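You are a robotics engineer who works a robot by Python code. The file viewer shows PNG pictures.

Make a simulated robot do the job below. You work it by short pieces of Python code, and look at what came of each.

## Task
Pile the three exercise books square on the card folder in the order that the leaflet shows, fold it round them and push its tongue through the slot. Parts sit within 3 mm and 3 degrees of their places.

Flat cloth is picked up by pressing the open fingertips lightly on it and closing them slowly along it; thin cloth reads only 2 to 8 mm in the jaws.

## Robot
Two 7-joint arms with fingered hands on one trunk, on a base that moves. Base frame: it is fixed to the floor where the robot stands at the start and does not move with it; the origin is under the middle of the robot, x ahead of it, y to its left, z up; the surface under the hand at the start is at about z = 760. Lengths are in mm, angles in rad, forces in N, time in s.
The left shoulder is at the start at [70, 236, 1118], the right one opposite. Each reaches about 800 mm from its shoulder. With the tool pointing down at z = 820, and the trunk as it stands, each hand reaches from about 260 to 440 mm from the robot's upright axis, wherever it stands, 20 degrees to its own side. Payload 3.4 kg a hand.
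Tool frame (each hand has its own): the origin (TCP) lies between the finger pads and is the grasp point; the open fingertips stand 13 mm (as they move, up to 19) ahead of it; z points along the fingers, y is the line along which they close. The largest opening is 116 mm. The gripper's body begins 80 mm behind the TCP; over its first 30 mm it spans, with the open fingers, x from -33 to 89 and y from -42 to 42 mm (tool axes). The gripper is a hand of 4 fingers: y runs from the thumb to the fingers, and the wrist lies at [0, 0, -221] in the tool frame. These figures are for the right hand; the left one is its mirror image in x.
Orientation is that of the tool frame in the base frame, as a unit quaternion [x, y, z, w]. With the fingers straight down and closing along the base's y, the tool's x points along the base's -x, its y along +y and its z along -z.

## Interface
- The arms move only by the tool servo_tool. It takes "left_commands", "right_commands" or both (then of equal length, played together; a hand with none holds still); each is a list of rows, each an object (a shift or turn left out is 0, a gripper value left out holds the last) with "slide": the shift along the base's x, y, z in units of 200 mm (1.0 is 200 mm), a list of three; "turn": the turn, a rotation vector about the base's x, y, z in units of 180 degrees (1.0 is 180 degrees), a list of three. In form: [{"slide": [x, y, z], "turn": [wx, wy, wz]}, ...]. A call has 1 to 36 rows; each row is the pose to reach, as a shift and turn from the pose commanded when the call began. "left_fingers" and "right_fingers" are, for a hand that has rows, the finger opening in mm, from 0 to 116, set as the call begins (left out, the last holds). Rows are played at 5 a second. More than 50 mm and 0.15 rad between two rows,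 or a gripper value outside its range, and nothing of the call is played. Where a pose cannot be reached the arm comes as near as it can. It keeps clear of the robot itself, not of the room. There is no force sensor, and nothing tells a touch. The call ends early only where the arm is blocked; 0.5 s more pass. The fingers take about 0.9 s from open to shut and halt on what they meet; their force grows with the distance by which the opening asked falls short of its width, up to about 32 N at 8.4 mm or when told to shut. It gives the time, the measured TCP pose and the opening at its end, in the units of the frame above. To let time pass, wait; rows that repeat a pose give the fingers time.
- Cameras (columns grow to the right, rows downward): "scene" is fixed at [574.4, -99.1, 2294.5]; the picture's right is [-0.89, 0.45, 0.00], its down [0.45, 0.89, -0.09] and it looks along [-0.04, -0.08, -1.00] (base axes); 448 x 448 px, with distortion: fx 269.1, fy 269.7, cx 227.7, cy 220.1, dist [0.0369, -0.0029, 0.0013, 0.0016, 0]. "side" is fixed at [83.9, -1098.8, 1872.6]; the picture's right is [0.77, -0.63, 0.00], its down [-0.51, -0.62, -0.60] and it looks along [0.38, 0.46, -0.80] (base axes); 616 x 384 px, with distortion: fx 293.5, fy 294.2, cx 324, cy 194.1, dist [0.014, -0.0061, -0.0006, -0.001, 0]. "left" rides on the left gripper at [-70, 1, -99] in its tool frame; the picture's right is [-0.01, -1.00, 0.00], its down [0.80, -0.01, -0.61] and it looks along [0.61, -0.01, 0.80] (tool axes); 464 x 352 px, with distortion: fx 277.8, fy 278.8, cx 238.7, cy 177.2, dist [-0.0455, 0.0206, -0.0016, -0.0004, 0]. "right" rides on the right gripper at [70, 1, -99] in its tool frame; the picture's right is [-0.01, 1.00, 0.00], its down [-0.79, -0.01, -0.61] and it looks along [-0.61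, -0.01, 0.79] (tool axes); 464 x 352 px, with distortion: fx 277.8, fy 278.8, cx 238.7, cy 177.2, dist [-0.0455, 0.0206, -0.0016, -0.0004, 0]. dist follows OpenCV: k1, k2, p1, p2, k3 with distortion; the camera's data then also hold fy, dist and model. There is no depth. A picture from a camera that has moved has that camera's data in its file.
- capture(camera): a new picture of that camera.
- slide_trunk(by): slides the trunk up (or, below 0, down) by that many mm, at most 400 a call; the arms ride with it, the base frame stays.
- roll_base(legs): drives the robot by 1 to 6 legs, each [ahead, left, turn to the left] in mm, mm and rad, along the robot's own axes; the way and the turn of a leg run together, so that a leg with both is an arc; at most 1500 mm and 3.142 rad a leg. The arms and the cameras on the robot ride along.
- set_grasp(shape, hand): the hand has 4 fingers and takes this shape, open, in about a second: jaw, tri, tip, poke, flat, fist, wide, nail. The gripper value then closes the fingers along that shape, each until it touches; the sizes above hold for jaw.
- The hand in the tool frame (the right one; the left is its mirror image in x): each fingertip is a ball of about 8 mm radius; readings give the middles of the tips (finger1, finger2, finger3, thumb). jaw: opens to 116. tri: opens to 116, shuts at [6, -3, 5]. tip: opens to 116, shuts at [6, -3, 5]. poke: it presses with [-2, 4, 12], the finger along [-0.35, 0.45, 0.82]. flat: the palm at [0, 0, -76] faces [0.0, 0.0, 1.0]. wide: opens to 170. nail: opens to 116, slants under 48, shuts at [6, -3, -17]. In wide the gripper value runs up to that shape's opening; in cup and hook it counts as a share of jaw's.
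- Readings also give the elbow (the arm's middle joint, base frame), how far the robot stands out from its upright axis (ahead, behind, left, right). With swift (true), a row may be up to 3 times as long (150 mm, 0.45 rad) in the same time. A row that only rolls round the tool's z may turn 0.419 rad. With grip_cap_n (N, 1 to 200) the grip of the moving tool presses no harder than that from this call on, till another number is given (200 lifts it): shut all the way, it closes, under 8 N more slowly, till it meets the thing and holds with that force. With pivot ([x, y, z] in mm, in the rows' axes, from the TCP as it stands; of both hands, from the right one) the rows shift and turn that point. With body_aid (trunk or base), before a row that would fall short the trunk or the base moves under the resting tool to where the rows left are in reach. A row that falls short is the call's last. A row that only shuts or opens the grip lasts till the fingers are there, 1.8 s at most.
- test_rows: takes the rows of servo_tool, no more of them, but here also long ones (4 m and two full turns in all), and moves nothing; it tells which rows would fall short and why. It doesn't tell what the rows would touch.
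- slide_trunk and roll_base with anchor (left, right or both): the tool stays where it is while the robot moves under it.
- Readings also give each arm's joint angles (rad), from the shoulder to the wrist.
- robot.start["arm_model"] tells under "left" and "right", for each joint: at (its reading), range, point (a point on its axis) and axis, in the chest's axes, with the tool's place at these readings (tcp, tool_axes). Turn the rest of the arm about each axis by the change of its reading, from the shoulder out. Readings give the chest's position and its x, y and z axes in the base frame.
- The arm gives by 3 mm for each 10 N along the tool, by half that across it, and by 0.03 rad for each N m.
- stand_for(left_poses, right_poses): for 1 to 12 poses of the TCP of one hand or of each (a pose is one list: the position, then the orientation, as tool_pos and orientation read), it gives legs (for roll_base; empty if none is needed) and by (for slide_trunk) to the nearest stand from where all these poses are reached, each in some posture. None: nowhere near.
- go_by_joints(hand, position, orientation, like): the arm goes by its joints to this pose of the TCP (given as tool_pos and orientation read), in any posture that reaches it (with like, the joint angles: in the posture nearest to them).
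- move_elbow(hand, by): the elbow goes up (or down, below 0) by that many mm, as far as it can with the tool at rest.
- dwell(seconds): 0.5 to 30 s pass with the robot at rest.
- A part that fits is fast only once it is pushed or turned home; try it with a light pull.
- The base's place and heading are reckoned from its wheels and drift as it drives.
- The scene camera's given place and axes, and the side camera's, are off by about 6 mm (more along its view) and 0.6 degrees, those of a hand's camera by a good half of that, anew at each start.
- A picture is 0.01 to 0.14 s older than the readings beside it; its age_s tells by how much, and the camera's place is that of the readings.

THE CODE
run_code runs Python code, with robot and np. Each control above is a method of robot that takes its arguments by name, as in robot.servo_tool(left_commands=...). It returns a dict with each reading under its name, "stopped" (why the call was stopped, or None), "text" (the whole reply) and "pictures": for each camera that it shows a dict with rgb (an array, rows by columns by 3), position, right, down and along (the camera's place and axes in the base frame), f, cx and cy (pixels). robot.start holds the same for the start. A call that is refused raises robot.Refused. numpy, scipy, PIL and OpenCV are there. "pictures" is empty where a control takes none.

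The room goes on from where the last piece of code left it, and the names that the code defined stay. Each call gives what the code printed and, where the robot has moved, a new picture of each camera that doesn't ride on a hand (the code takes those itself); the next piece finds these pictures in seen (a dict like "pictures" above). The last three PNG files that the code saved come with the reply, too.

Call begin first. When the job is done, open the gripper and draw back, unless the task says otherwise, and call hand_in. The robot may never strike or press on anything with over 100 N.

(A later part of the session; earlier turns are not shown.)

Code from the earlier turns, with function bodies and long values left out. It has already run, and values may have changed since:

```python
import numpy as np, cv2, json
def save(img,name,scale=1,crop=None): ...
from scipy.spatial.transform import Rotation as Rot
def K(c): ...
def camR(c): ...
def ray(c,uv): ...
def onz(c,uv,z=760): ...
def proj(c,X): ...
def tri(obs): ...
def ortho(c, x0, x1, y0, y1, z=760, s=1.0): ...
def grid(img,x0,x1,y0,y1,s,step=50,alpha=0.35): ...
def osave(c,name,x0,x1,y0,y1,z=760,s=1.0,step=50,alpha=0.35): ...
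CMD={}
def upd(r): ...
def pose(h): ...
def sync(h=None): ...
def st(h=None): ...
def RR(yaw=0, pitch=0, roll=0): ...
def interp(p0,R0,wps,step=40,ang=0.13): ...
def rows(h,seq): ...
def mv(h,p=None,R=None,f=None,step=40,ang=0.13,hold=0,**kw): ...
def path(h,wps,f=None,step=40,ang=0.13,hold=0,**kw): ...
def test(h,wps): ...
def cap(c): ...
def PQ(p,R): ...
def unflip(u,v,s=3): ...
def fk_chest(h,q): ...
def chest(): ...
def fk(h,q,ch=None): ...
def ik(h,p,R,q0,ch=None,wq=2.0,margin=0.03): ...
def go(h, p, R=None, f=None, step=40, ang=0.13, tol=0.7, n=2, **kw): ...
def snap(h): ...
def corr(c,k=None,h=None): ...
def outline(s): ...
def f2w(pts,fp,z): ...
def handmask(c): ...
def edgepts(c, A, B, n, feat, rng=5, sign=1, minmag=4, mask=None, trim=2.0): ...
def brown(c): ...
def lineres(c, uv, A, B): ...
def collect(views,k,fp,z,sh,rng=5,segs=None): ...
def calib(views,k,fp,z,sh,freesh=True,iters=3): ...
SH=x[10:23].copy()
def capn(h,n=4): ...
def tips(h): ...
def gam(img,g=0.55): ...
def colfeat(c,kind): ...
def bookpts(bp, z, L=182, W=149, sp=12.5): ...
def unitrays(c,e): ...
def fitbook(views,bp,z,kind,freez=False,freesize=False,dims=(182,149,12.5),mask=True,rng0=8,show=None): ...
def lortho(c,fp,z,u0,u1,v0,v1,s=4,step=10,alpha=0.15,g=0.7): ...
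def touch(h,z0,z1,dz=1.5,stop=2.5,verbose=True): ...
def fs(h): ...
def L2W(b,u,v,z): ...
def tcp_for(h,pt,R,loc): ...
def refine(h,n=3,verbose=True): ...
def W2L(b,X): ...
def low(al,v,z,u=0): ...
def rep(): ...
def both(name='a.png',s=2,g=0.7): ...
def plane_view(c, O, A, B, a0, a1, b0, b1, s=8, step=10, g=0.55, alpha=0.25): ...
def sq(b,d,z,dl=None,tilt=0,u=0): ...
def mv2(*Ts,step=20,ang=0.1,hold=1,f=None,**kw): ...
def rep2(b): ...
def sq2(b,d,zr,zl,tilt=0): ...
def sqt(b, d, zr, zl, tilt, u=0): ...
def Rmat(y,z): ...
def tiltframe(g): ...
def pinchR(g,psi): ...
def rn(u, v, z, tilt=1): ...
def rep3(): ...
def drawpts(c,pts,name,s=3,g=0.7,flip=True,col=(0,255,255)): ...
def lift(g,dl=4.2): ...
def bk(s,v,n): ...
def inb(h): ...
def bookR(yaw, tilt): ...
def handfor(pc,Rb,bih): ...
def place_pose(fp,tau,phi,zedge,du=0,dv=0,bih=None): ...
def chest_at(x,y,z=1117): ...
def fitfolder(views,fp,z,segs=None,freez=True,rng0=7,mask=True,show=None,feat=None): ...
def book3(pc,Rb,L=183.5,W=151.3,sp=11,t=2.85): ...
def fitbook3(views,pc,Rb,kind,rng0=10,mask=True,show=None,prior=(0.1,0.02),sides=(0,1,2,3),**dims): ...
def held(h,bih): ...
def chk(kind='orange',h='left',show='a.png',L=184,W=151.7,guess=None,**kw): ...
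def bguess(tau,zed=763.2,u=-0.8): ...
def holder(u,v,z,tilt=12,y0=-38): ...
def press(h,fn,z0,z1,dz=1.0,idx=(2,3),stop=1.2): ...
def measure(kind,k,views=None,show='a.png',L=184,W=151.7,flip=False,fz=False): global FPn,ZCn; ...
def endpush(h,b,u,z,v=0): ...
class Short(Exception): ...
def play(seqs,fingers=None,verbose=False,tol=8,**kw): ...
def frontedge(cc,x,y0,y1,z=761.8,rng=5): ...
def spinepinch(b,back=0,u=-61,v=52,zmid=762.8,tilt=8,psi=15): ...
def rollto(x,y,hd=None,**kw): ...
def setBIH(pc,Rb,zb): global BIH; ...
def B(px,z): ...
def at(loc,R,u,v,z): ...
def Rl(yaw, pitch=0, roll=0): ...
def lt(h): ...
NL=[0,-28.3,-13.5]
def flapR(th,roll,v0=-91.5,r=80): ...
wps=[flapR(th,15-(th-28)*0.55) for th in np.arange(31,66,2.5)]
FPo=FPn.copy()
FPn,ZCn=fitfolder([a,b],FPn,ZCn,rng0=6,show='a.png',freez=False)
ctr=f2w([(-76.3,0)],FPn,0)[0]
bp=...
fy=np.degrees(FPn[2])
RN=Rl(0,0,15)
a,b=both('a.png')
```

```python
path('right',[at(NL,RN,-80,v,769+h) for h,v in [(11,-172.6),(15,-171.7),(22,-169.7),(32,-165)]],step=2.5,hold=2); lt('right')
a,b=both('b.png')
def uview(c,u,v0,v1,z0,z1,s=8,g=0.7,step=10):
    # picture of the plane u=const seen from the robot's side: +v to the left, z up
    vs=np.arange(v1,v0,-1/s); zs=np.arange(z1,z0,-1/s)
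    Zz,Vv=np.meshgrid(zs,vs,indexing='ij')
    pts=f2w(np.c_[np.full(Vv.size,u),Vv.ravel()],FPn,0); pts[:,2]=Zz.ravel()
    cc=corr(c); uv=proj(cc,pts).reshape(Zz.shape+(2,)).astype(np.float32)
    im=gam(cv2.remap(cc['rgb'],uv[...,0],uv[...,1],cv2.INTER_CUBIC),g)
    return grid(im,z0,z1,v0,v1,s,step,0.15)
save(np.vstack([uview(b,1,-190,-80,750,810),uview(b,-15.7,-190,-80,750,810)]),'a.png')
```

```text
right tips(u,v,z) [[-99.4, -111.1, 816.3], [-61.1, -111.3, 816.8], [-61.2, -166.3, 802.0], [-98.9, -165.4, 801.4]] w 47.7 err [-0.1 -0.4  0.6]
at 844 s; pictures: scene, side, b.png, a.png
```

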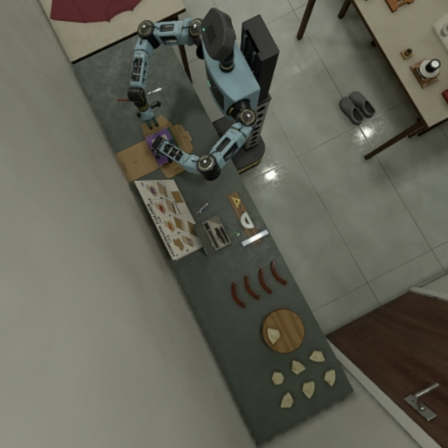

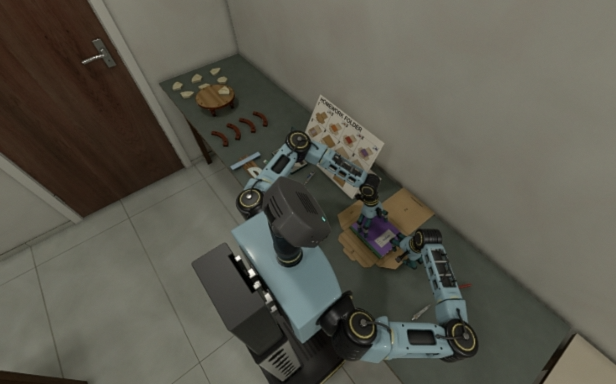

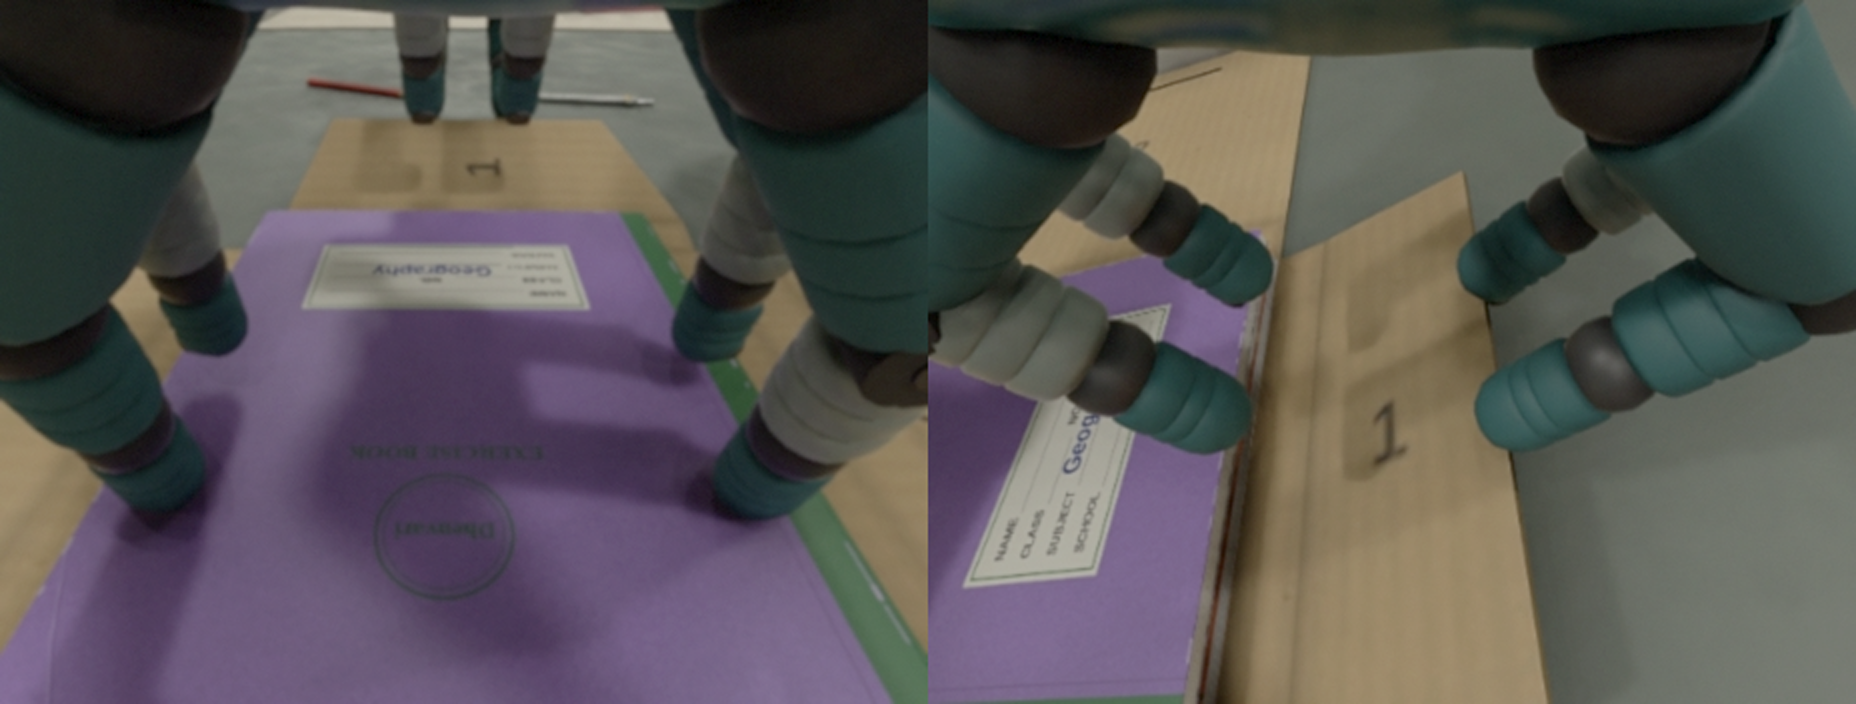

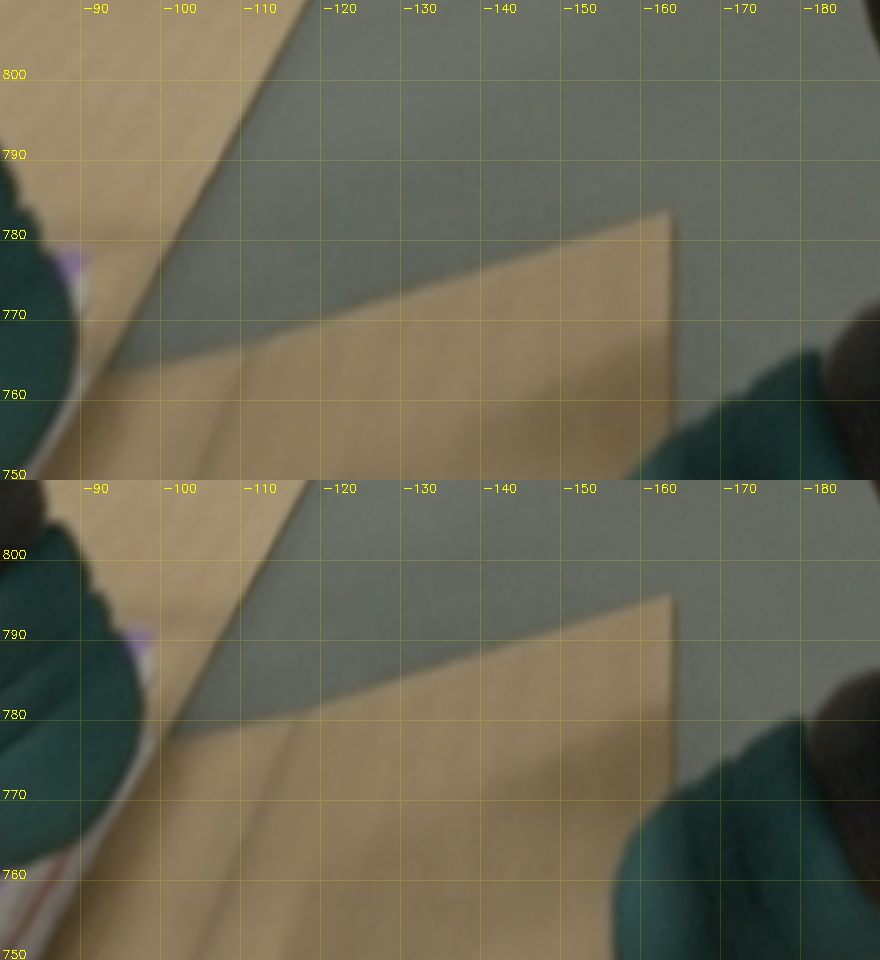

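```python
Zf=lambda: Rot.from_euler('z',fy,degrees=True)
def swing(R0,d0,d):
    d0=Zf().apply(np.array(d0,float)); d=Zf().apply(np.array(d,float)); d0/=np.linalg.norm(d0); d/=np.linalg.norm(d)
    ax=np.cross(d0,d); s=np.linalg.norm(ax)
    return R0 if s<1e-9 else Rot.from_rotvec(ax/s*np.arctan2(s,d0@d))*R0
AL=np.array([-19,-28.3,-13.5]); BL=np.array([19,-28.3,-13.5])
R12=Rl(0,0,12)
def Dp(dv,dz,A=(-61,-163.3,803.3),R0=None):
    R=swing(R0 or R12,(-1,0,0),(-np.sqrt(38**2-dv**2-dz**2),dv,dz)); return at(AL,R,*A)
DP=[(0,0),(-3,0),(-6,-0.5),(-10,-3.5),(-12,-8),(-10.5,-14),(-6.5,-18.5),(-1,-20.5),(3,-20.5)]
test('right',[Dp(*d) for d in DP])
path('right',[Dp(*d) for d in DP[:5]],step=3,ang=0.035,hold=2); lt('right')
a,b=both('a.png')
```

```text
every row is in reach
right fingertips at the last pose, as now bent (base frame): [[650.0, -846.0, 794.0], [682.0, -848.0, 814.0], [686.0, -904.0, 803.0], [654.0, -901.0, 783.0]]
right tips(u,v,z) [[-117.4, -124.5, 805.4], [-82.0, -112.8, 814.0], [-62.0, -164.5, 803.9], [-97.6, -175.6, 795.5]] w 47.7 err [-1.2 -1.   0.4]
at 848 s; pictures: scene, side, a.png
```

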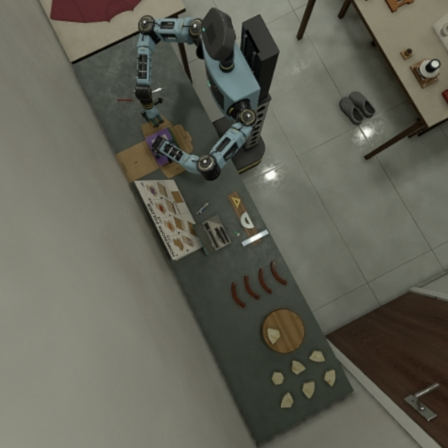

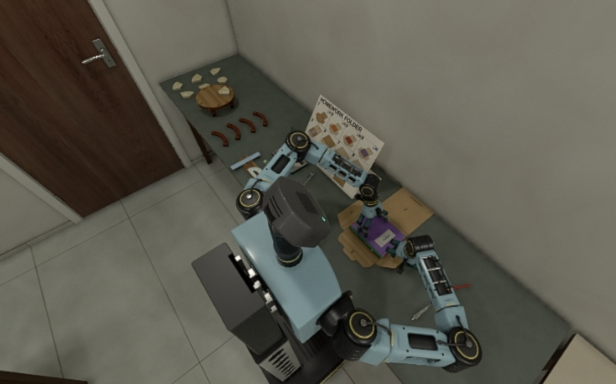

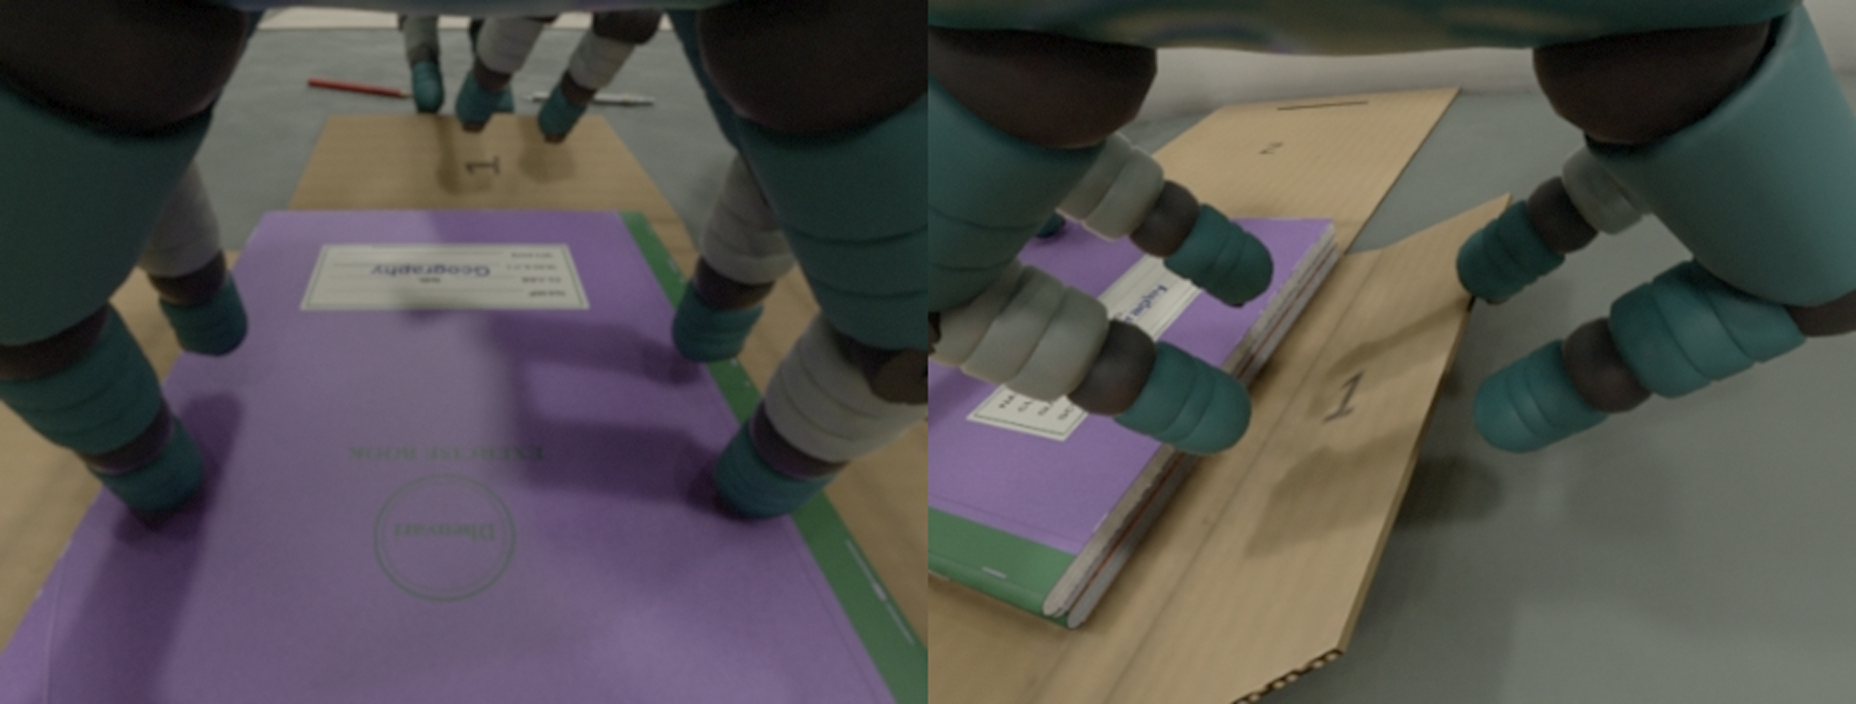

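```python
path('right',[Dp(*d) for d in DP[5:]],step=3,ang=0.035,hold=2); lt('right')
a,b=both('a.png')
```

```text
right tips(u,v,z) [[-96.2, -104.3, 793.2], [-64.4, -107.5, 814.3], [-61.7, -162.5, 802.6], [-93.5, -158.7, 781.8]] w 47.6 err [-1.1  1.1 -0.9]
at 853 s; pictures: scene, side, a.png
```

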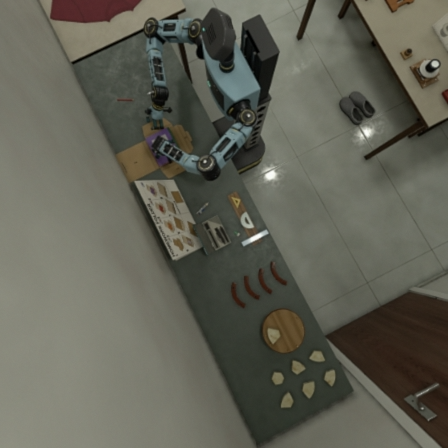

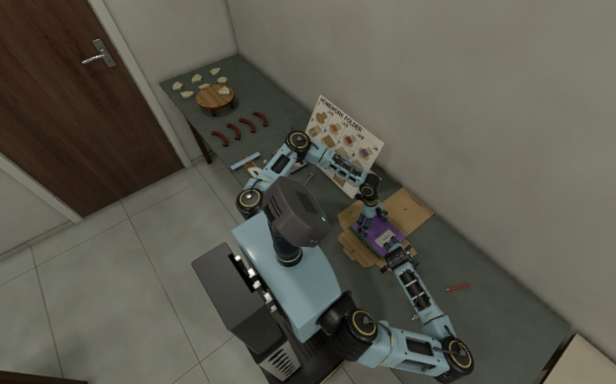

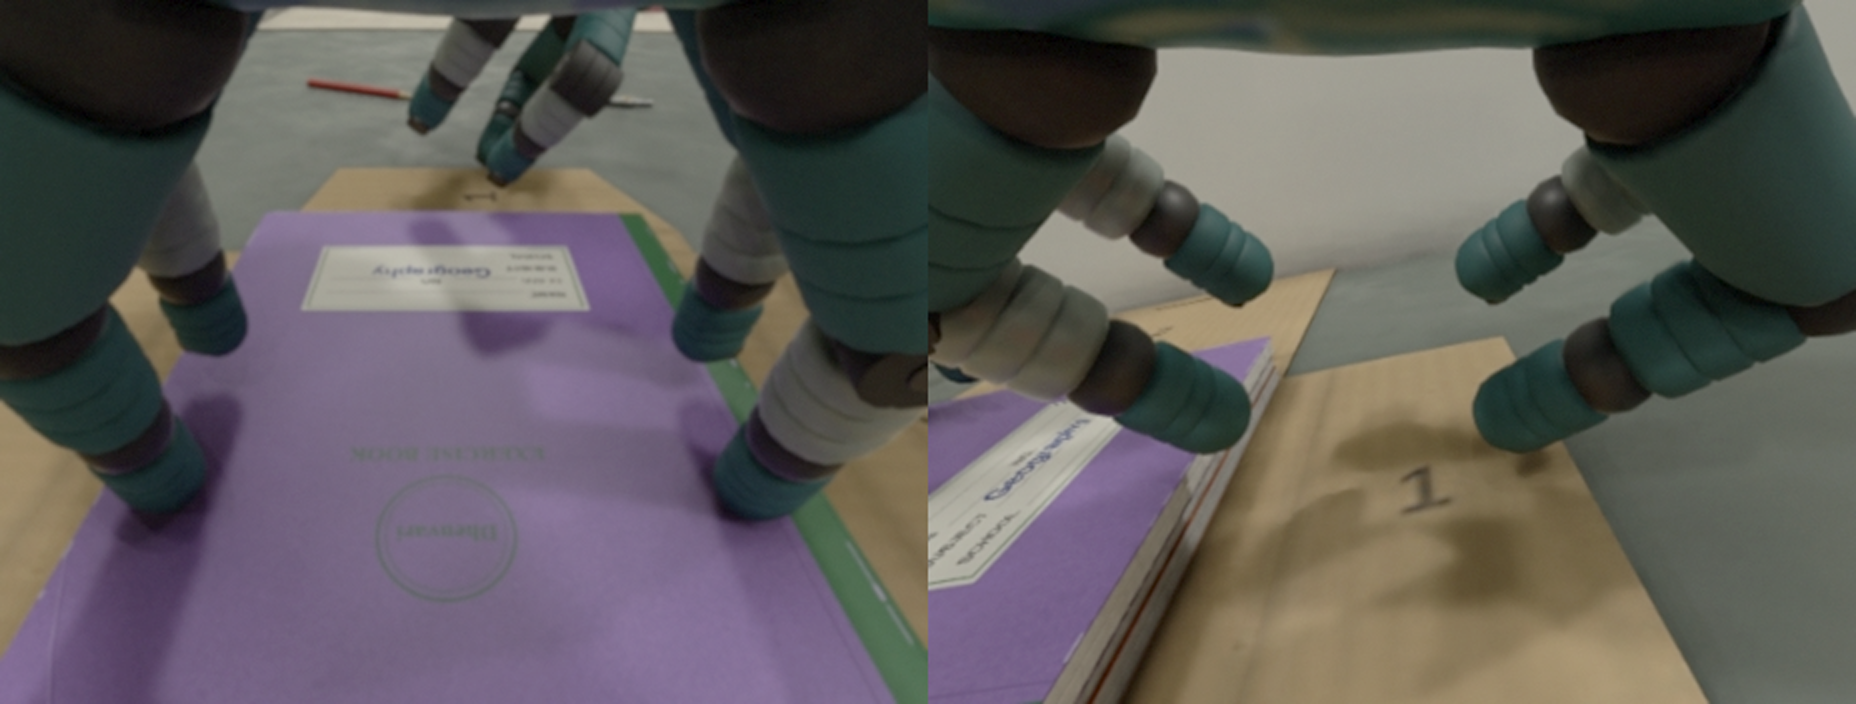

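```python
p,R=CMD['right']; mv('right',p+[0,-10,25],R,step=10)
mv('right',*at(NL,Rl(0,10,10),-110,-190,820),f=116,step=15,ang=0.1,hold=3)
a,b=both('b.png')
save(np.vstack([uview(b,1,-190,-80,750,790),uview(b,-15.7,-190,-80,750,790)]),'a.png')
```

```text
at 856 s; pictures: scene, side, b.png, a.png
```

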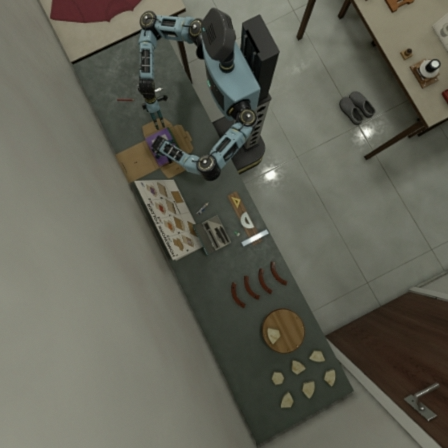

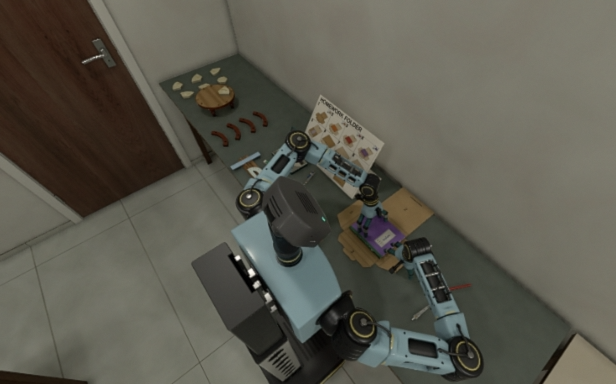

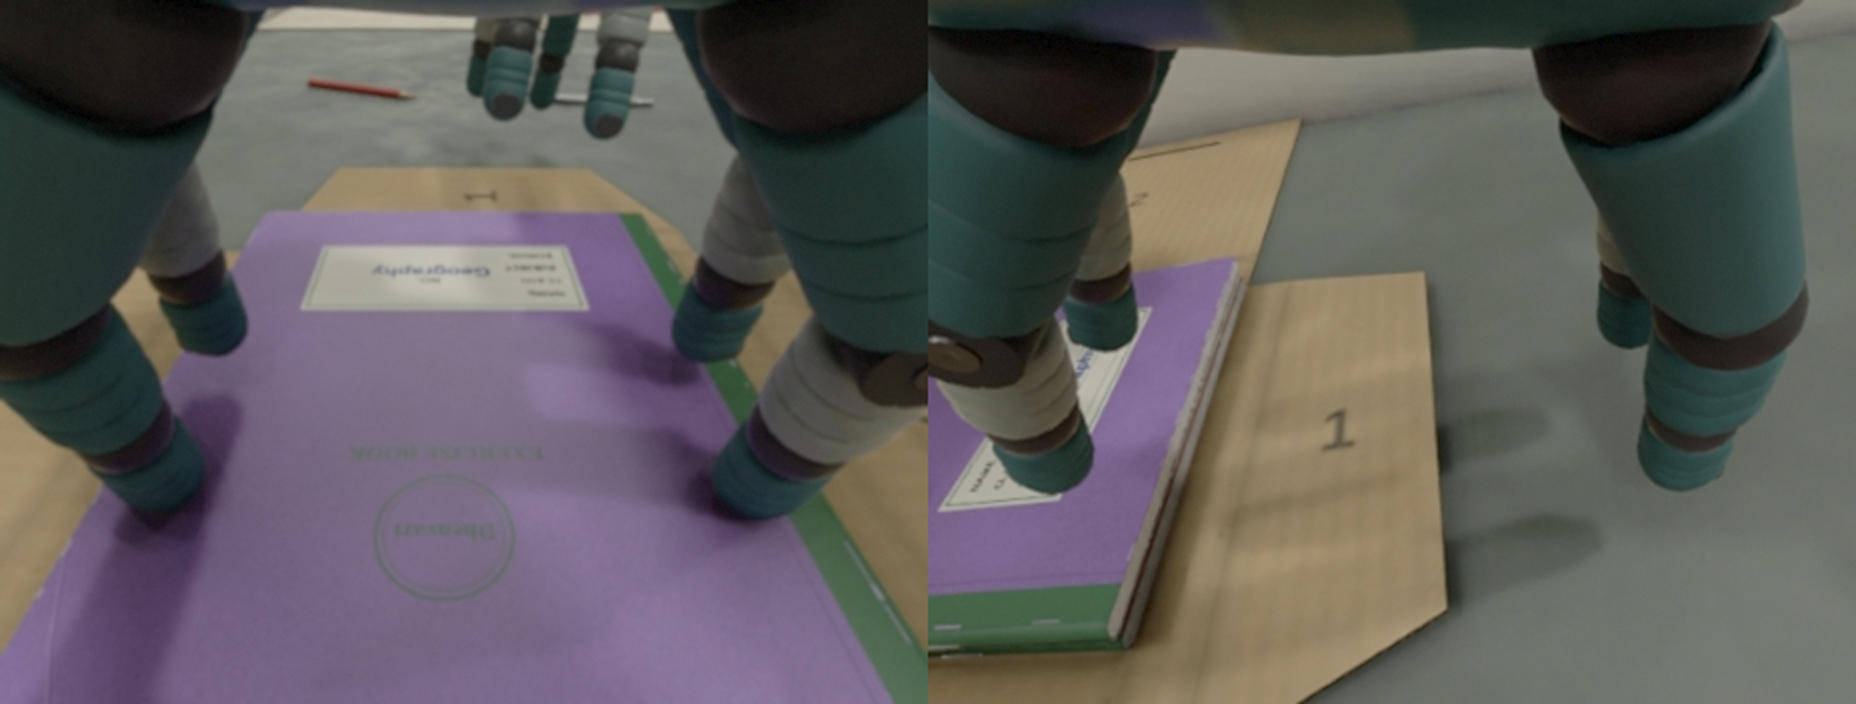

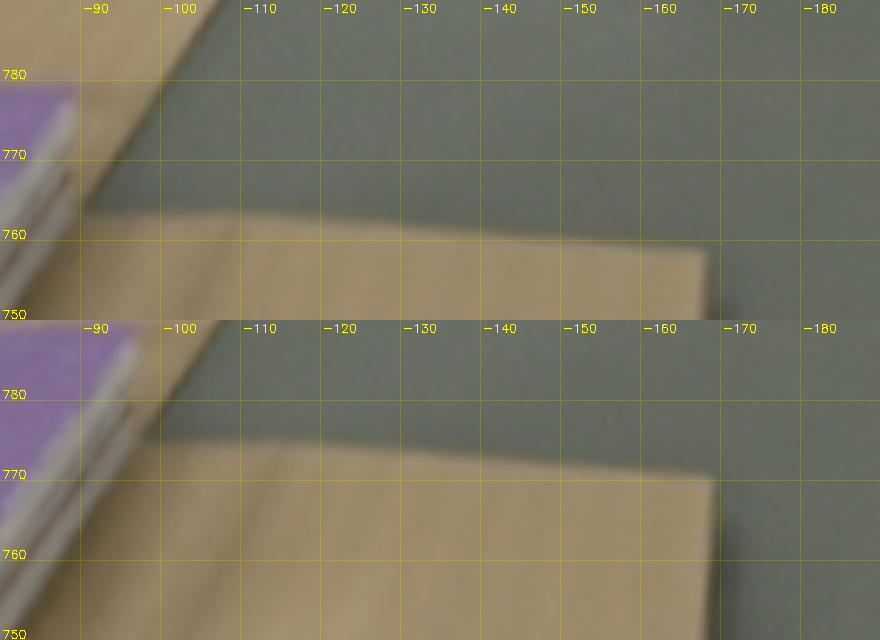

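```python
OL=outline(SH); 
for i in range(len(OL)): print(i,np.round(OL[i],1),end='; ')
def segs_wo(*names):
    out=[]
    for i in range(len(OL)):
        m=(np.array(OL[i])+np.array(OL[(i+1)%len(OL)]))/2
        n='R' if m[1]<-96 else 'L' if m[1]>96 else 'lid' if m[0]>2 else 'front' if m[0]<-179 else 'base'
        if n not in names: out.append(i)
    return out
print(segs_wo('R'))
mv('right',*at(NL,Rl(25),-170,-215,890),step=25,hold=2)
b=snap('right'); FPo=FPn.copy()
FPn,ZCn=fitfolder([b],FPn,ZCn,segs=segs_wo('R'),rng0=6,show='a.png',freez=False)
print(W2L(FPo,[[FPn[0],FPn[1],0]]))
```

```text
0 [198.7  93.5]; 1 [ 0.  93.5]; 2 [  0.  113.7]; 3 [-15.7 173.5]; 4 [-146.2  173.5]; 5 [-176.1  113.7]; 6 [-176.1   93.5]; 7 [-202.4   93.5]; 8 [-224.6   77.5]; 9 [-224.6   34. ]; 10 [-233.6   34. ]; 11 [-240.6   27. ]; 12 [-240.6  -27. ]; 13 [-233.6  -34. ]; 14 [-224.6  -34. ]; 15 [-224.6  -77.5]; 16 [-202.4  -93.5]; 17 [-176.1  -93.5]; 18 [-176.1 -113.7]; 19 [-146.2 -173.5]; 20 [ -15.7 -173.5]; 21 [   0.  -113.7]; 22 [  0.  -93.5]; 23 [198.7 -93.5]; [0, 1, 2, 3, 4, 5, 6, 7, 8, 9, 10, 11, 12, 13, 14, 15, 16, 22, 23]
folder [ 740.45 -735.9 ] yaw 2.36 z 764.49 n 59 med 0.07
[[-1.35  3.94  0.  ]]
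at 858 s; pictures: scene, side, a.png
```

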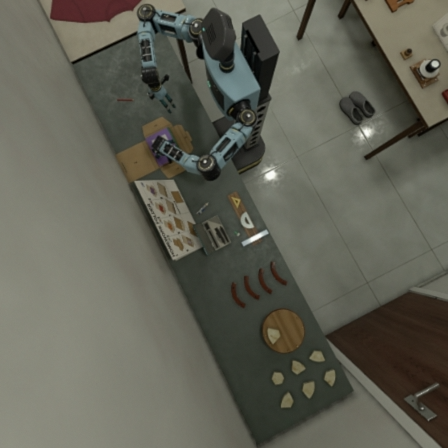

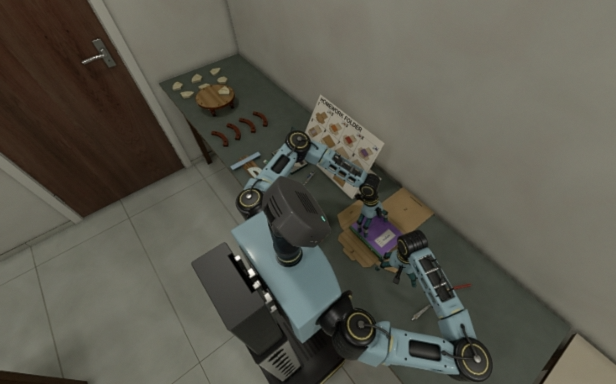

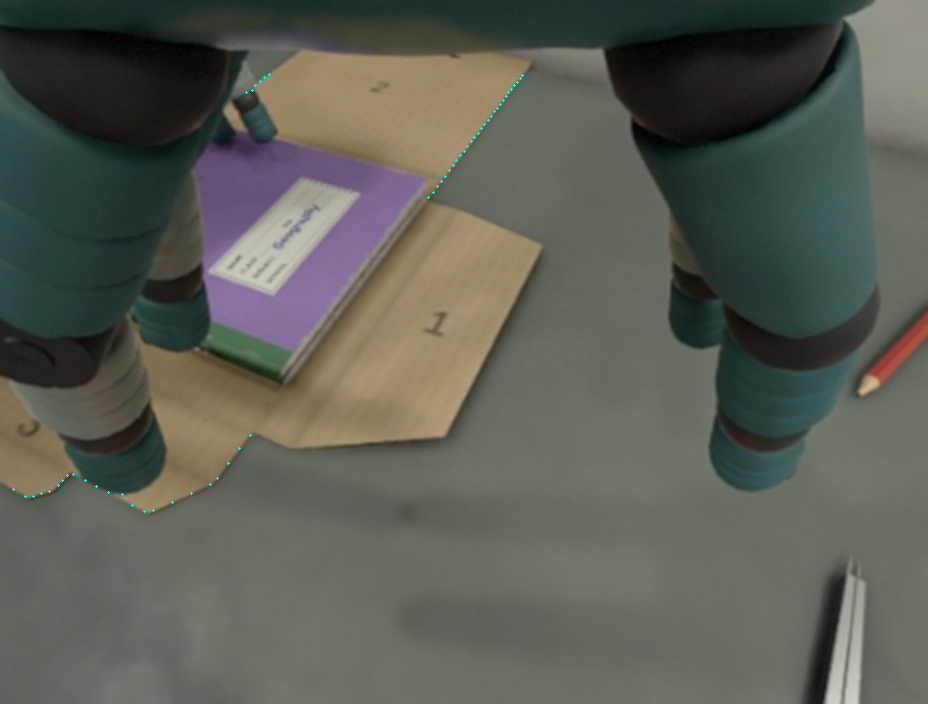

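```python
p,R=CMD['left']; mv('left',p+[0,0,12],R,step=3)
mv('left',*at([0,0,0],Rl(90,0,-5),-76,110,900),f=116,step=25,hold=2)
a=snap('left')
mv('left',*at([0,0,0],Rl(150,0,0),-150,150,930),step=25,hold=1)
mv('right',*at([0,0,0],Rl(85),-76,-130,890),step=25,hold=2)
b=snap('right')
ctr=f2w([(-76.3,0)],FPn,0)[0]
for c in (a,b):
    fp,zc=fitfolder([c],FPn,ZCn,segs=segs_wo('R'),rng0=6)
    bp,z,dm=fitbook([c],np.array([ctr[0],ctr[1],FPn[2]+np.pi/2]),zc+17.7,'purple',False,True,dims=(182.4,151.2,11),rng0=8)
    print(W2L(fp,[[bp[0],bp[1],0]]),np.degrees(bp[2]-fp[2]))
save(gam(np.hstack([a['rgb'][::-1,::-1],b['rgb'][::-1,::-1]]),0.7),'a.png',2)
```

```text
folder [ 743.77 -736.07] yaw 2.01 z 763.35 n 83 med 0.09
book [ 667.18 -742.22] yaw 92.45 z 781.05 dims [182.5  151.19] n [25, 25, 25, 25] med 0.06
[[-76.75  -3.45   0.  ]] 90.4344488076215
folder [ 744.1  -735.85] yaw 2.23 z 764.01 n 90 med 0.1
book [ 667.36 -743.91] yaw 92.67 z 781.71 dims [182.26 150.63] n [25, 25, 25, 25] med 0.07
[[-76.99  -5.07   0.  ]] 90.44152544111202
at 866 s; pictures: scene, side, a.png
```

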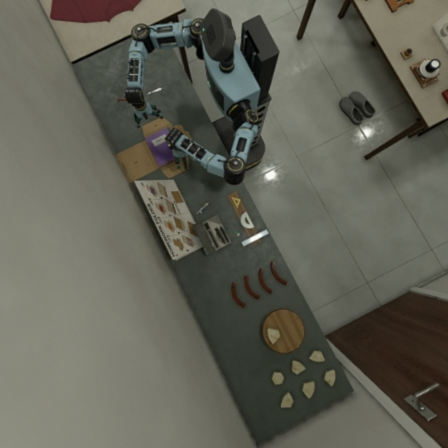

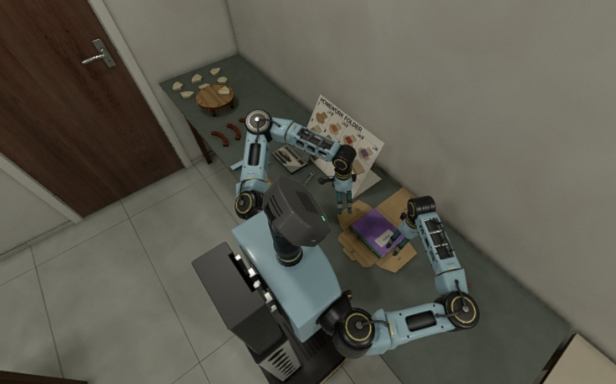

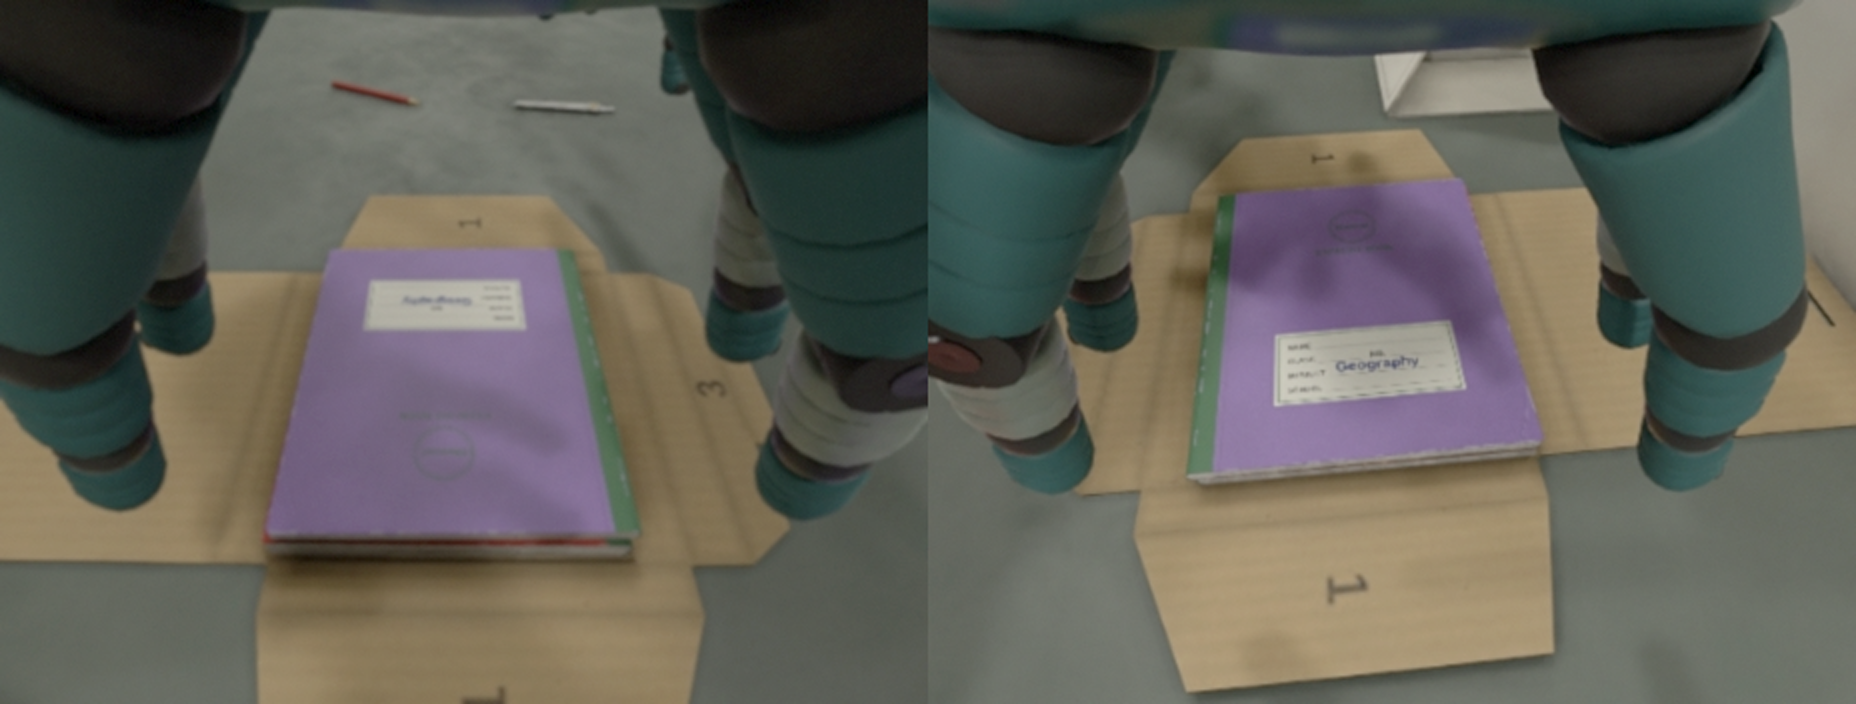

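```python
FPn=np.array([743.9,-736.0,np.radians(2.12)]); ZCn=763.7; fy=np.degrees(FPn[2])
mv('right',*at([0,0,0],Rl(30,0),-150,-140,880),step=25,hold=0)
mv('right',*at([0,0,0],Rl(0,5),-165,-93,815),step=20,hold=1)
mv('left',*at([0,0,0],Rl(180,5),-165,93,815),step=20,hold=2)
a,b=both('b.png')
save(np.hstack([uview(a,-151,70,110,755,790,s=16,step=5),uview(b,-151,-110,-70,755,790,s=16,step=5)]),'a.png')
for c in (a,b): fitfolder([c],FPn,ZCn,segs=segs_wo('R'),rng0=6)
```

```text
folder [ 742.65 -736.23] yaw 2.05 z 762.88 n 77 med 0.05
folder [ 741.89 -735.31] yaw 2.27 z 763.7 n 30 med 0.12
at 872 s; pictures: scene, side, b.png, a.png
```

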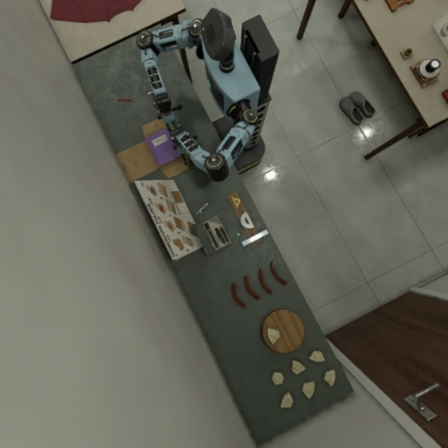

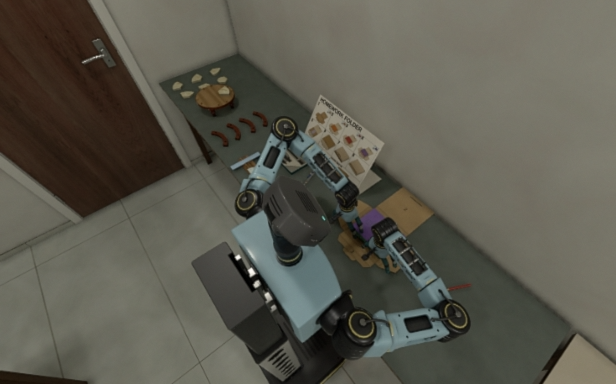

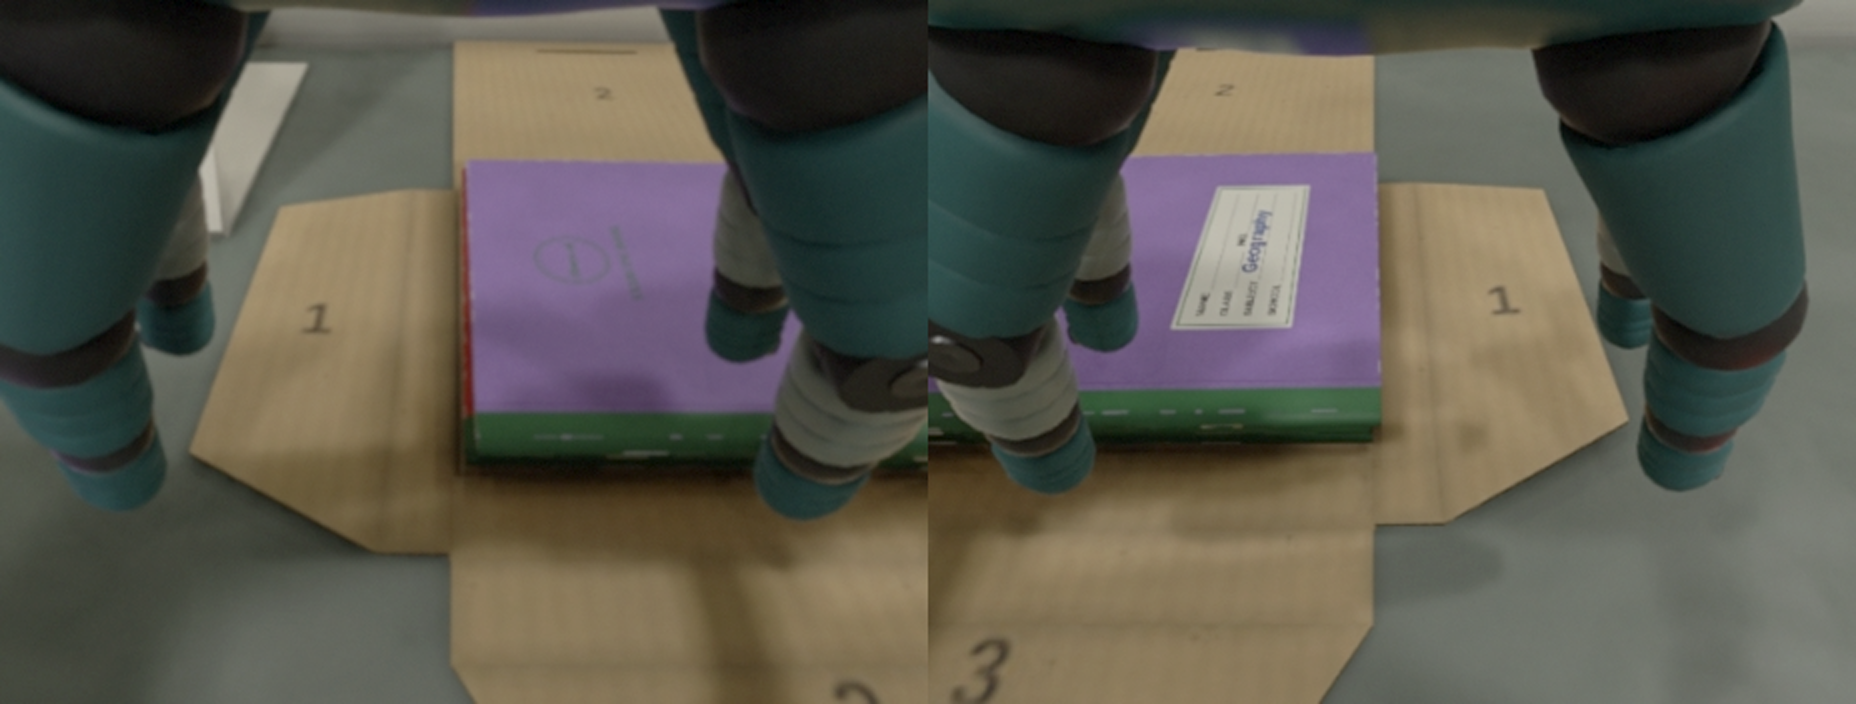

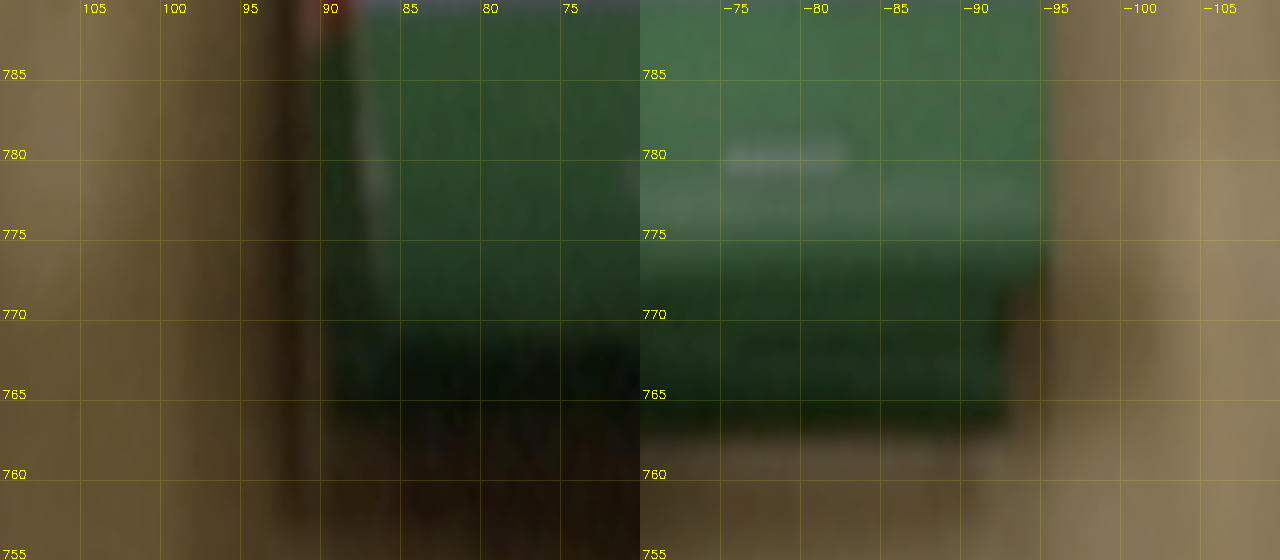

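```python
RP=Rl(90,0,-8); print(RP.as_matrix().round(2))
PL=[-19,0,5]
mv('left',*at([0,0,0],Rl(180,5),-165,97,815),hold=0)
mv('right',*at([0,0,0],Rl(0,5),-150,-140,850),step=20)
test('right',[at(PL,RP,-76,-115,830),at(PL,RP,-76,-100,776)])
mv('right',*at(PL,RP,-76,-115,830),f=100,step=25,hold=2)
mv('right',*at(PL,RP,-76,-110,783),step=12,hold=1); refine('right')
mv('right',*at(PL,RP,-76,-108,776.5),step=3,hold=1); lt('right')
ims=[]
for v in (-103,-101.5,-100.3):
    mv('right',*at(PL,RP,-76,v,776.5),step=2,hold=2); lt('right')
    a=snap('left'); ims.append(uview(a,-151,80,105,755,800,s=14,step=5))
save(np.hstack(ims),'a.png'); save(gam(a['rgb'][::-1,::-1],0.7),'b.png',2)
```

```text
[[ 0.04 -1.    0.01]
 [-0.99 -0.04 -0.14]
 [ 0.14 -0.   -0.99]]
every row is in reach
right fingertips at the last pose, as now bent (base frame): [[607.0, -877.0, 781.0], [605.0, -839.0, 776.0], [737.0, -834.0, 776.0], [739.0, -872.0, 781.0]]
offset [-1.26  2.31 -0.53] sd [0.76 0.45 0.33] rot [-0.03 -0.1  -0.  ]
right tips(u,v,z) [[-133.1, -147.1, 784.3], [-132.1, -109.5, 778.0], [-17.8, -109.2, 777.8], [-16.1, -146.2, 783.4]] w 98.8 err [ 1.5 -1.   1.6]
right tips(u,v,z) [[-132.3, -139.6, 783.1], [-131.3, -102.1, 776.8], [-17.0, -101.7, 776.9], [-15.3, -138.8, 782.4]] w 98.8 err [2.2 1.5 0.5]
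right tips(u,v,z) [[-134.3, -140.7, 782.2], [-133.3, -103.1, 775.9], [-19.0, -102.7, 776.0], [-17.3, -139.8, 781.5]] w 98.8 err [ 0.2 -1.1 -0.4]
right tips(u,v,z) [[-134.7, -139.8, 784.0], [-133.7, -102.2, 777.7], [-19.4, -101.8, 777.8], [-17.7, -138.9, 783.3]] w 98.8 err [-0.1 -1.4  1.4]
at 883 s; pictures: scene, side, a.png, b.png
```

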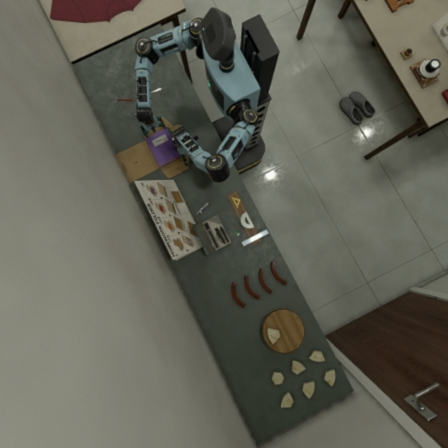

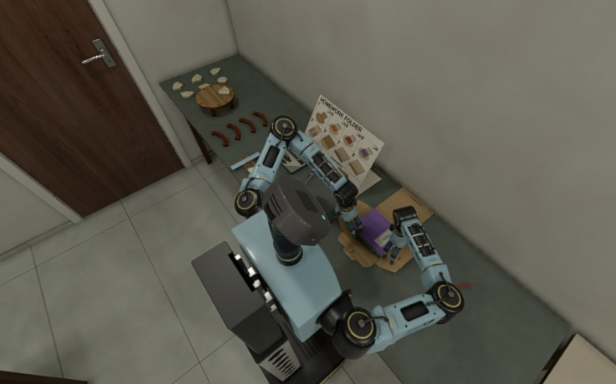

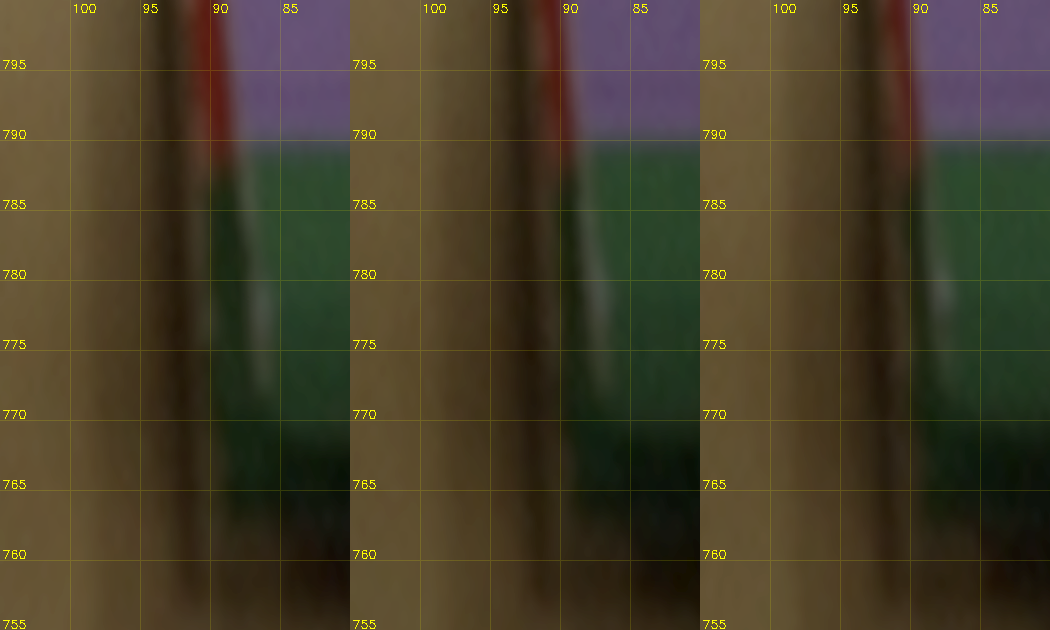

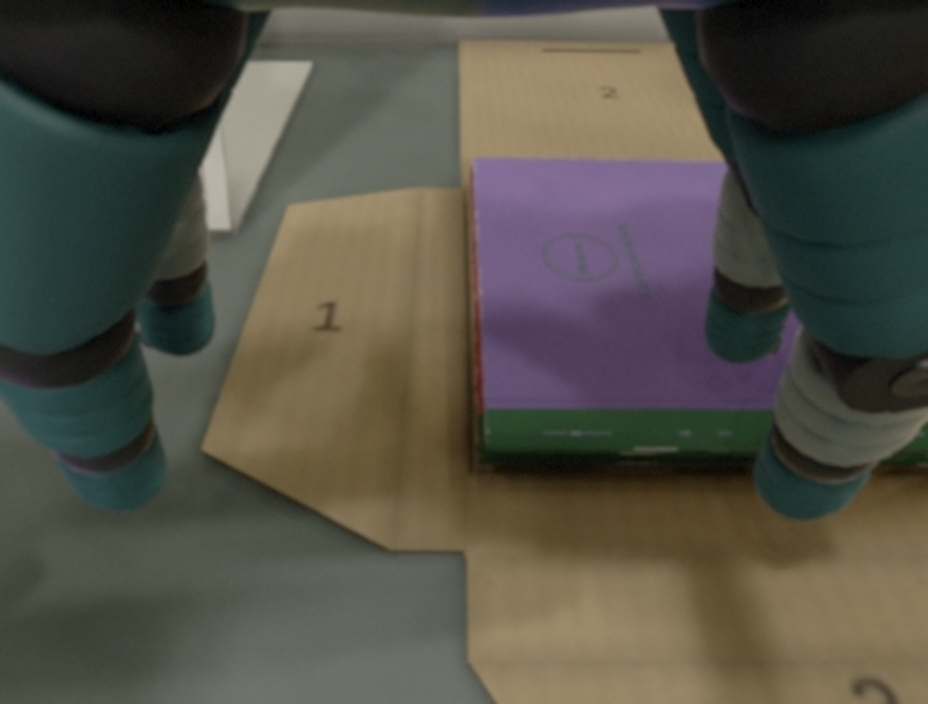

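```python
mv('right',*at(PL,RP,-76,-98.4,775),step=1,hold=2); lt('right')
a=snap('left'); im1=uview(a,-151,80,105,755,800,s=14,step=5)
mv('right',*at(PL,RP,-76,-108,780),step=4)
mv('right',*at(PL,RP,-76,-112,830),step=20)
mv('right',*at([0,0,0],Rl(0,5),-165,-97,815),f=116,step=20,hold=2)
b=snap('right')
save(np.hstack([im1,uview(b,-151,-105,-80,755,800,s=14,step=5)]),'a.png'); save(gam(np.hstack([a['rgb'][::-1,::-1],b['rgb'][::-1,::-1]]),0.7),'b.png',2)
for c in (a,b): fitfolder([c],FPn,ZCn,segs=segs_wo('R'),rng0=6)
```

```text
right tips(u,v,z) [[-135.5, -137.1, 781.2], [-134.5, -99.5, 774.9], [-20.2, -99.1, 775.0], [-18.5, -136.2, 780.5]] w 99.1 err [-1.  -0.6  0.1]
folder [ 742.08 -736.27] yaw 2.09 z 763.62 n 77 med 0.07
folder [ 741.86 -734.58] yaw 2.16 z 763.7 n 29 med 0.06
at 889 s; pictures: scene, side, a.png, b.png
```

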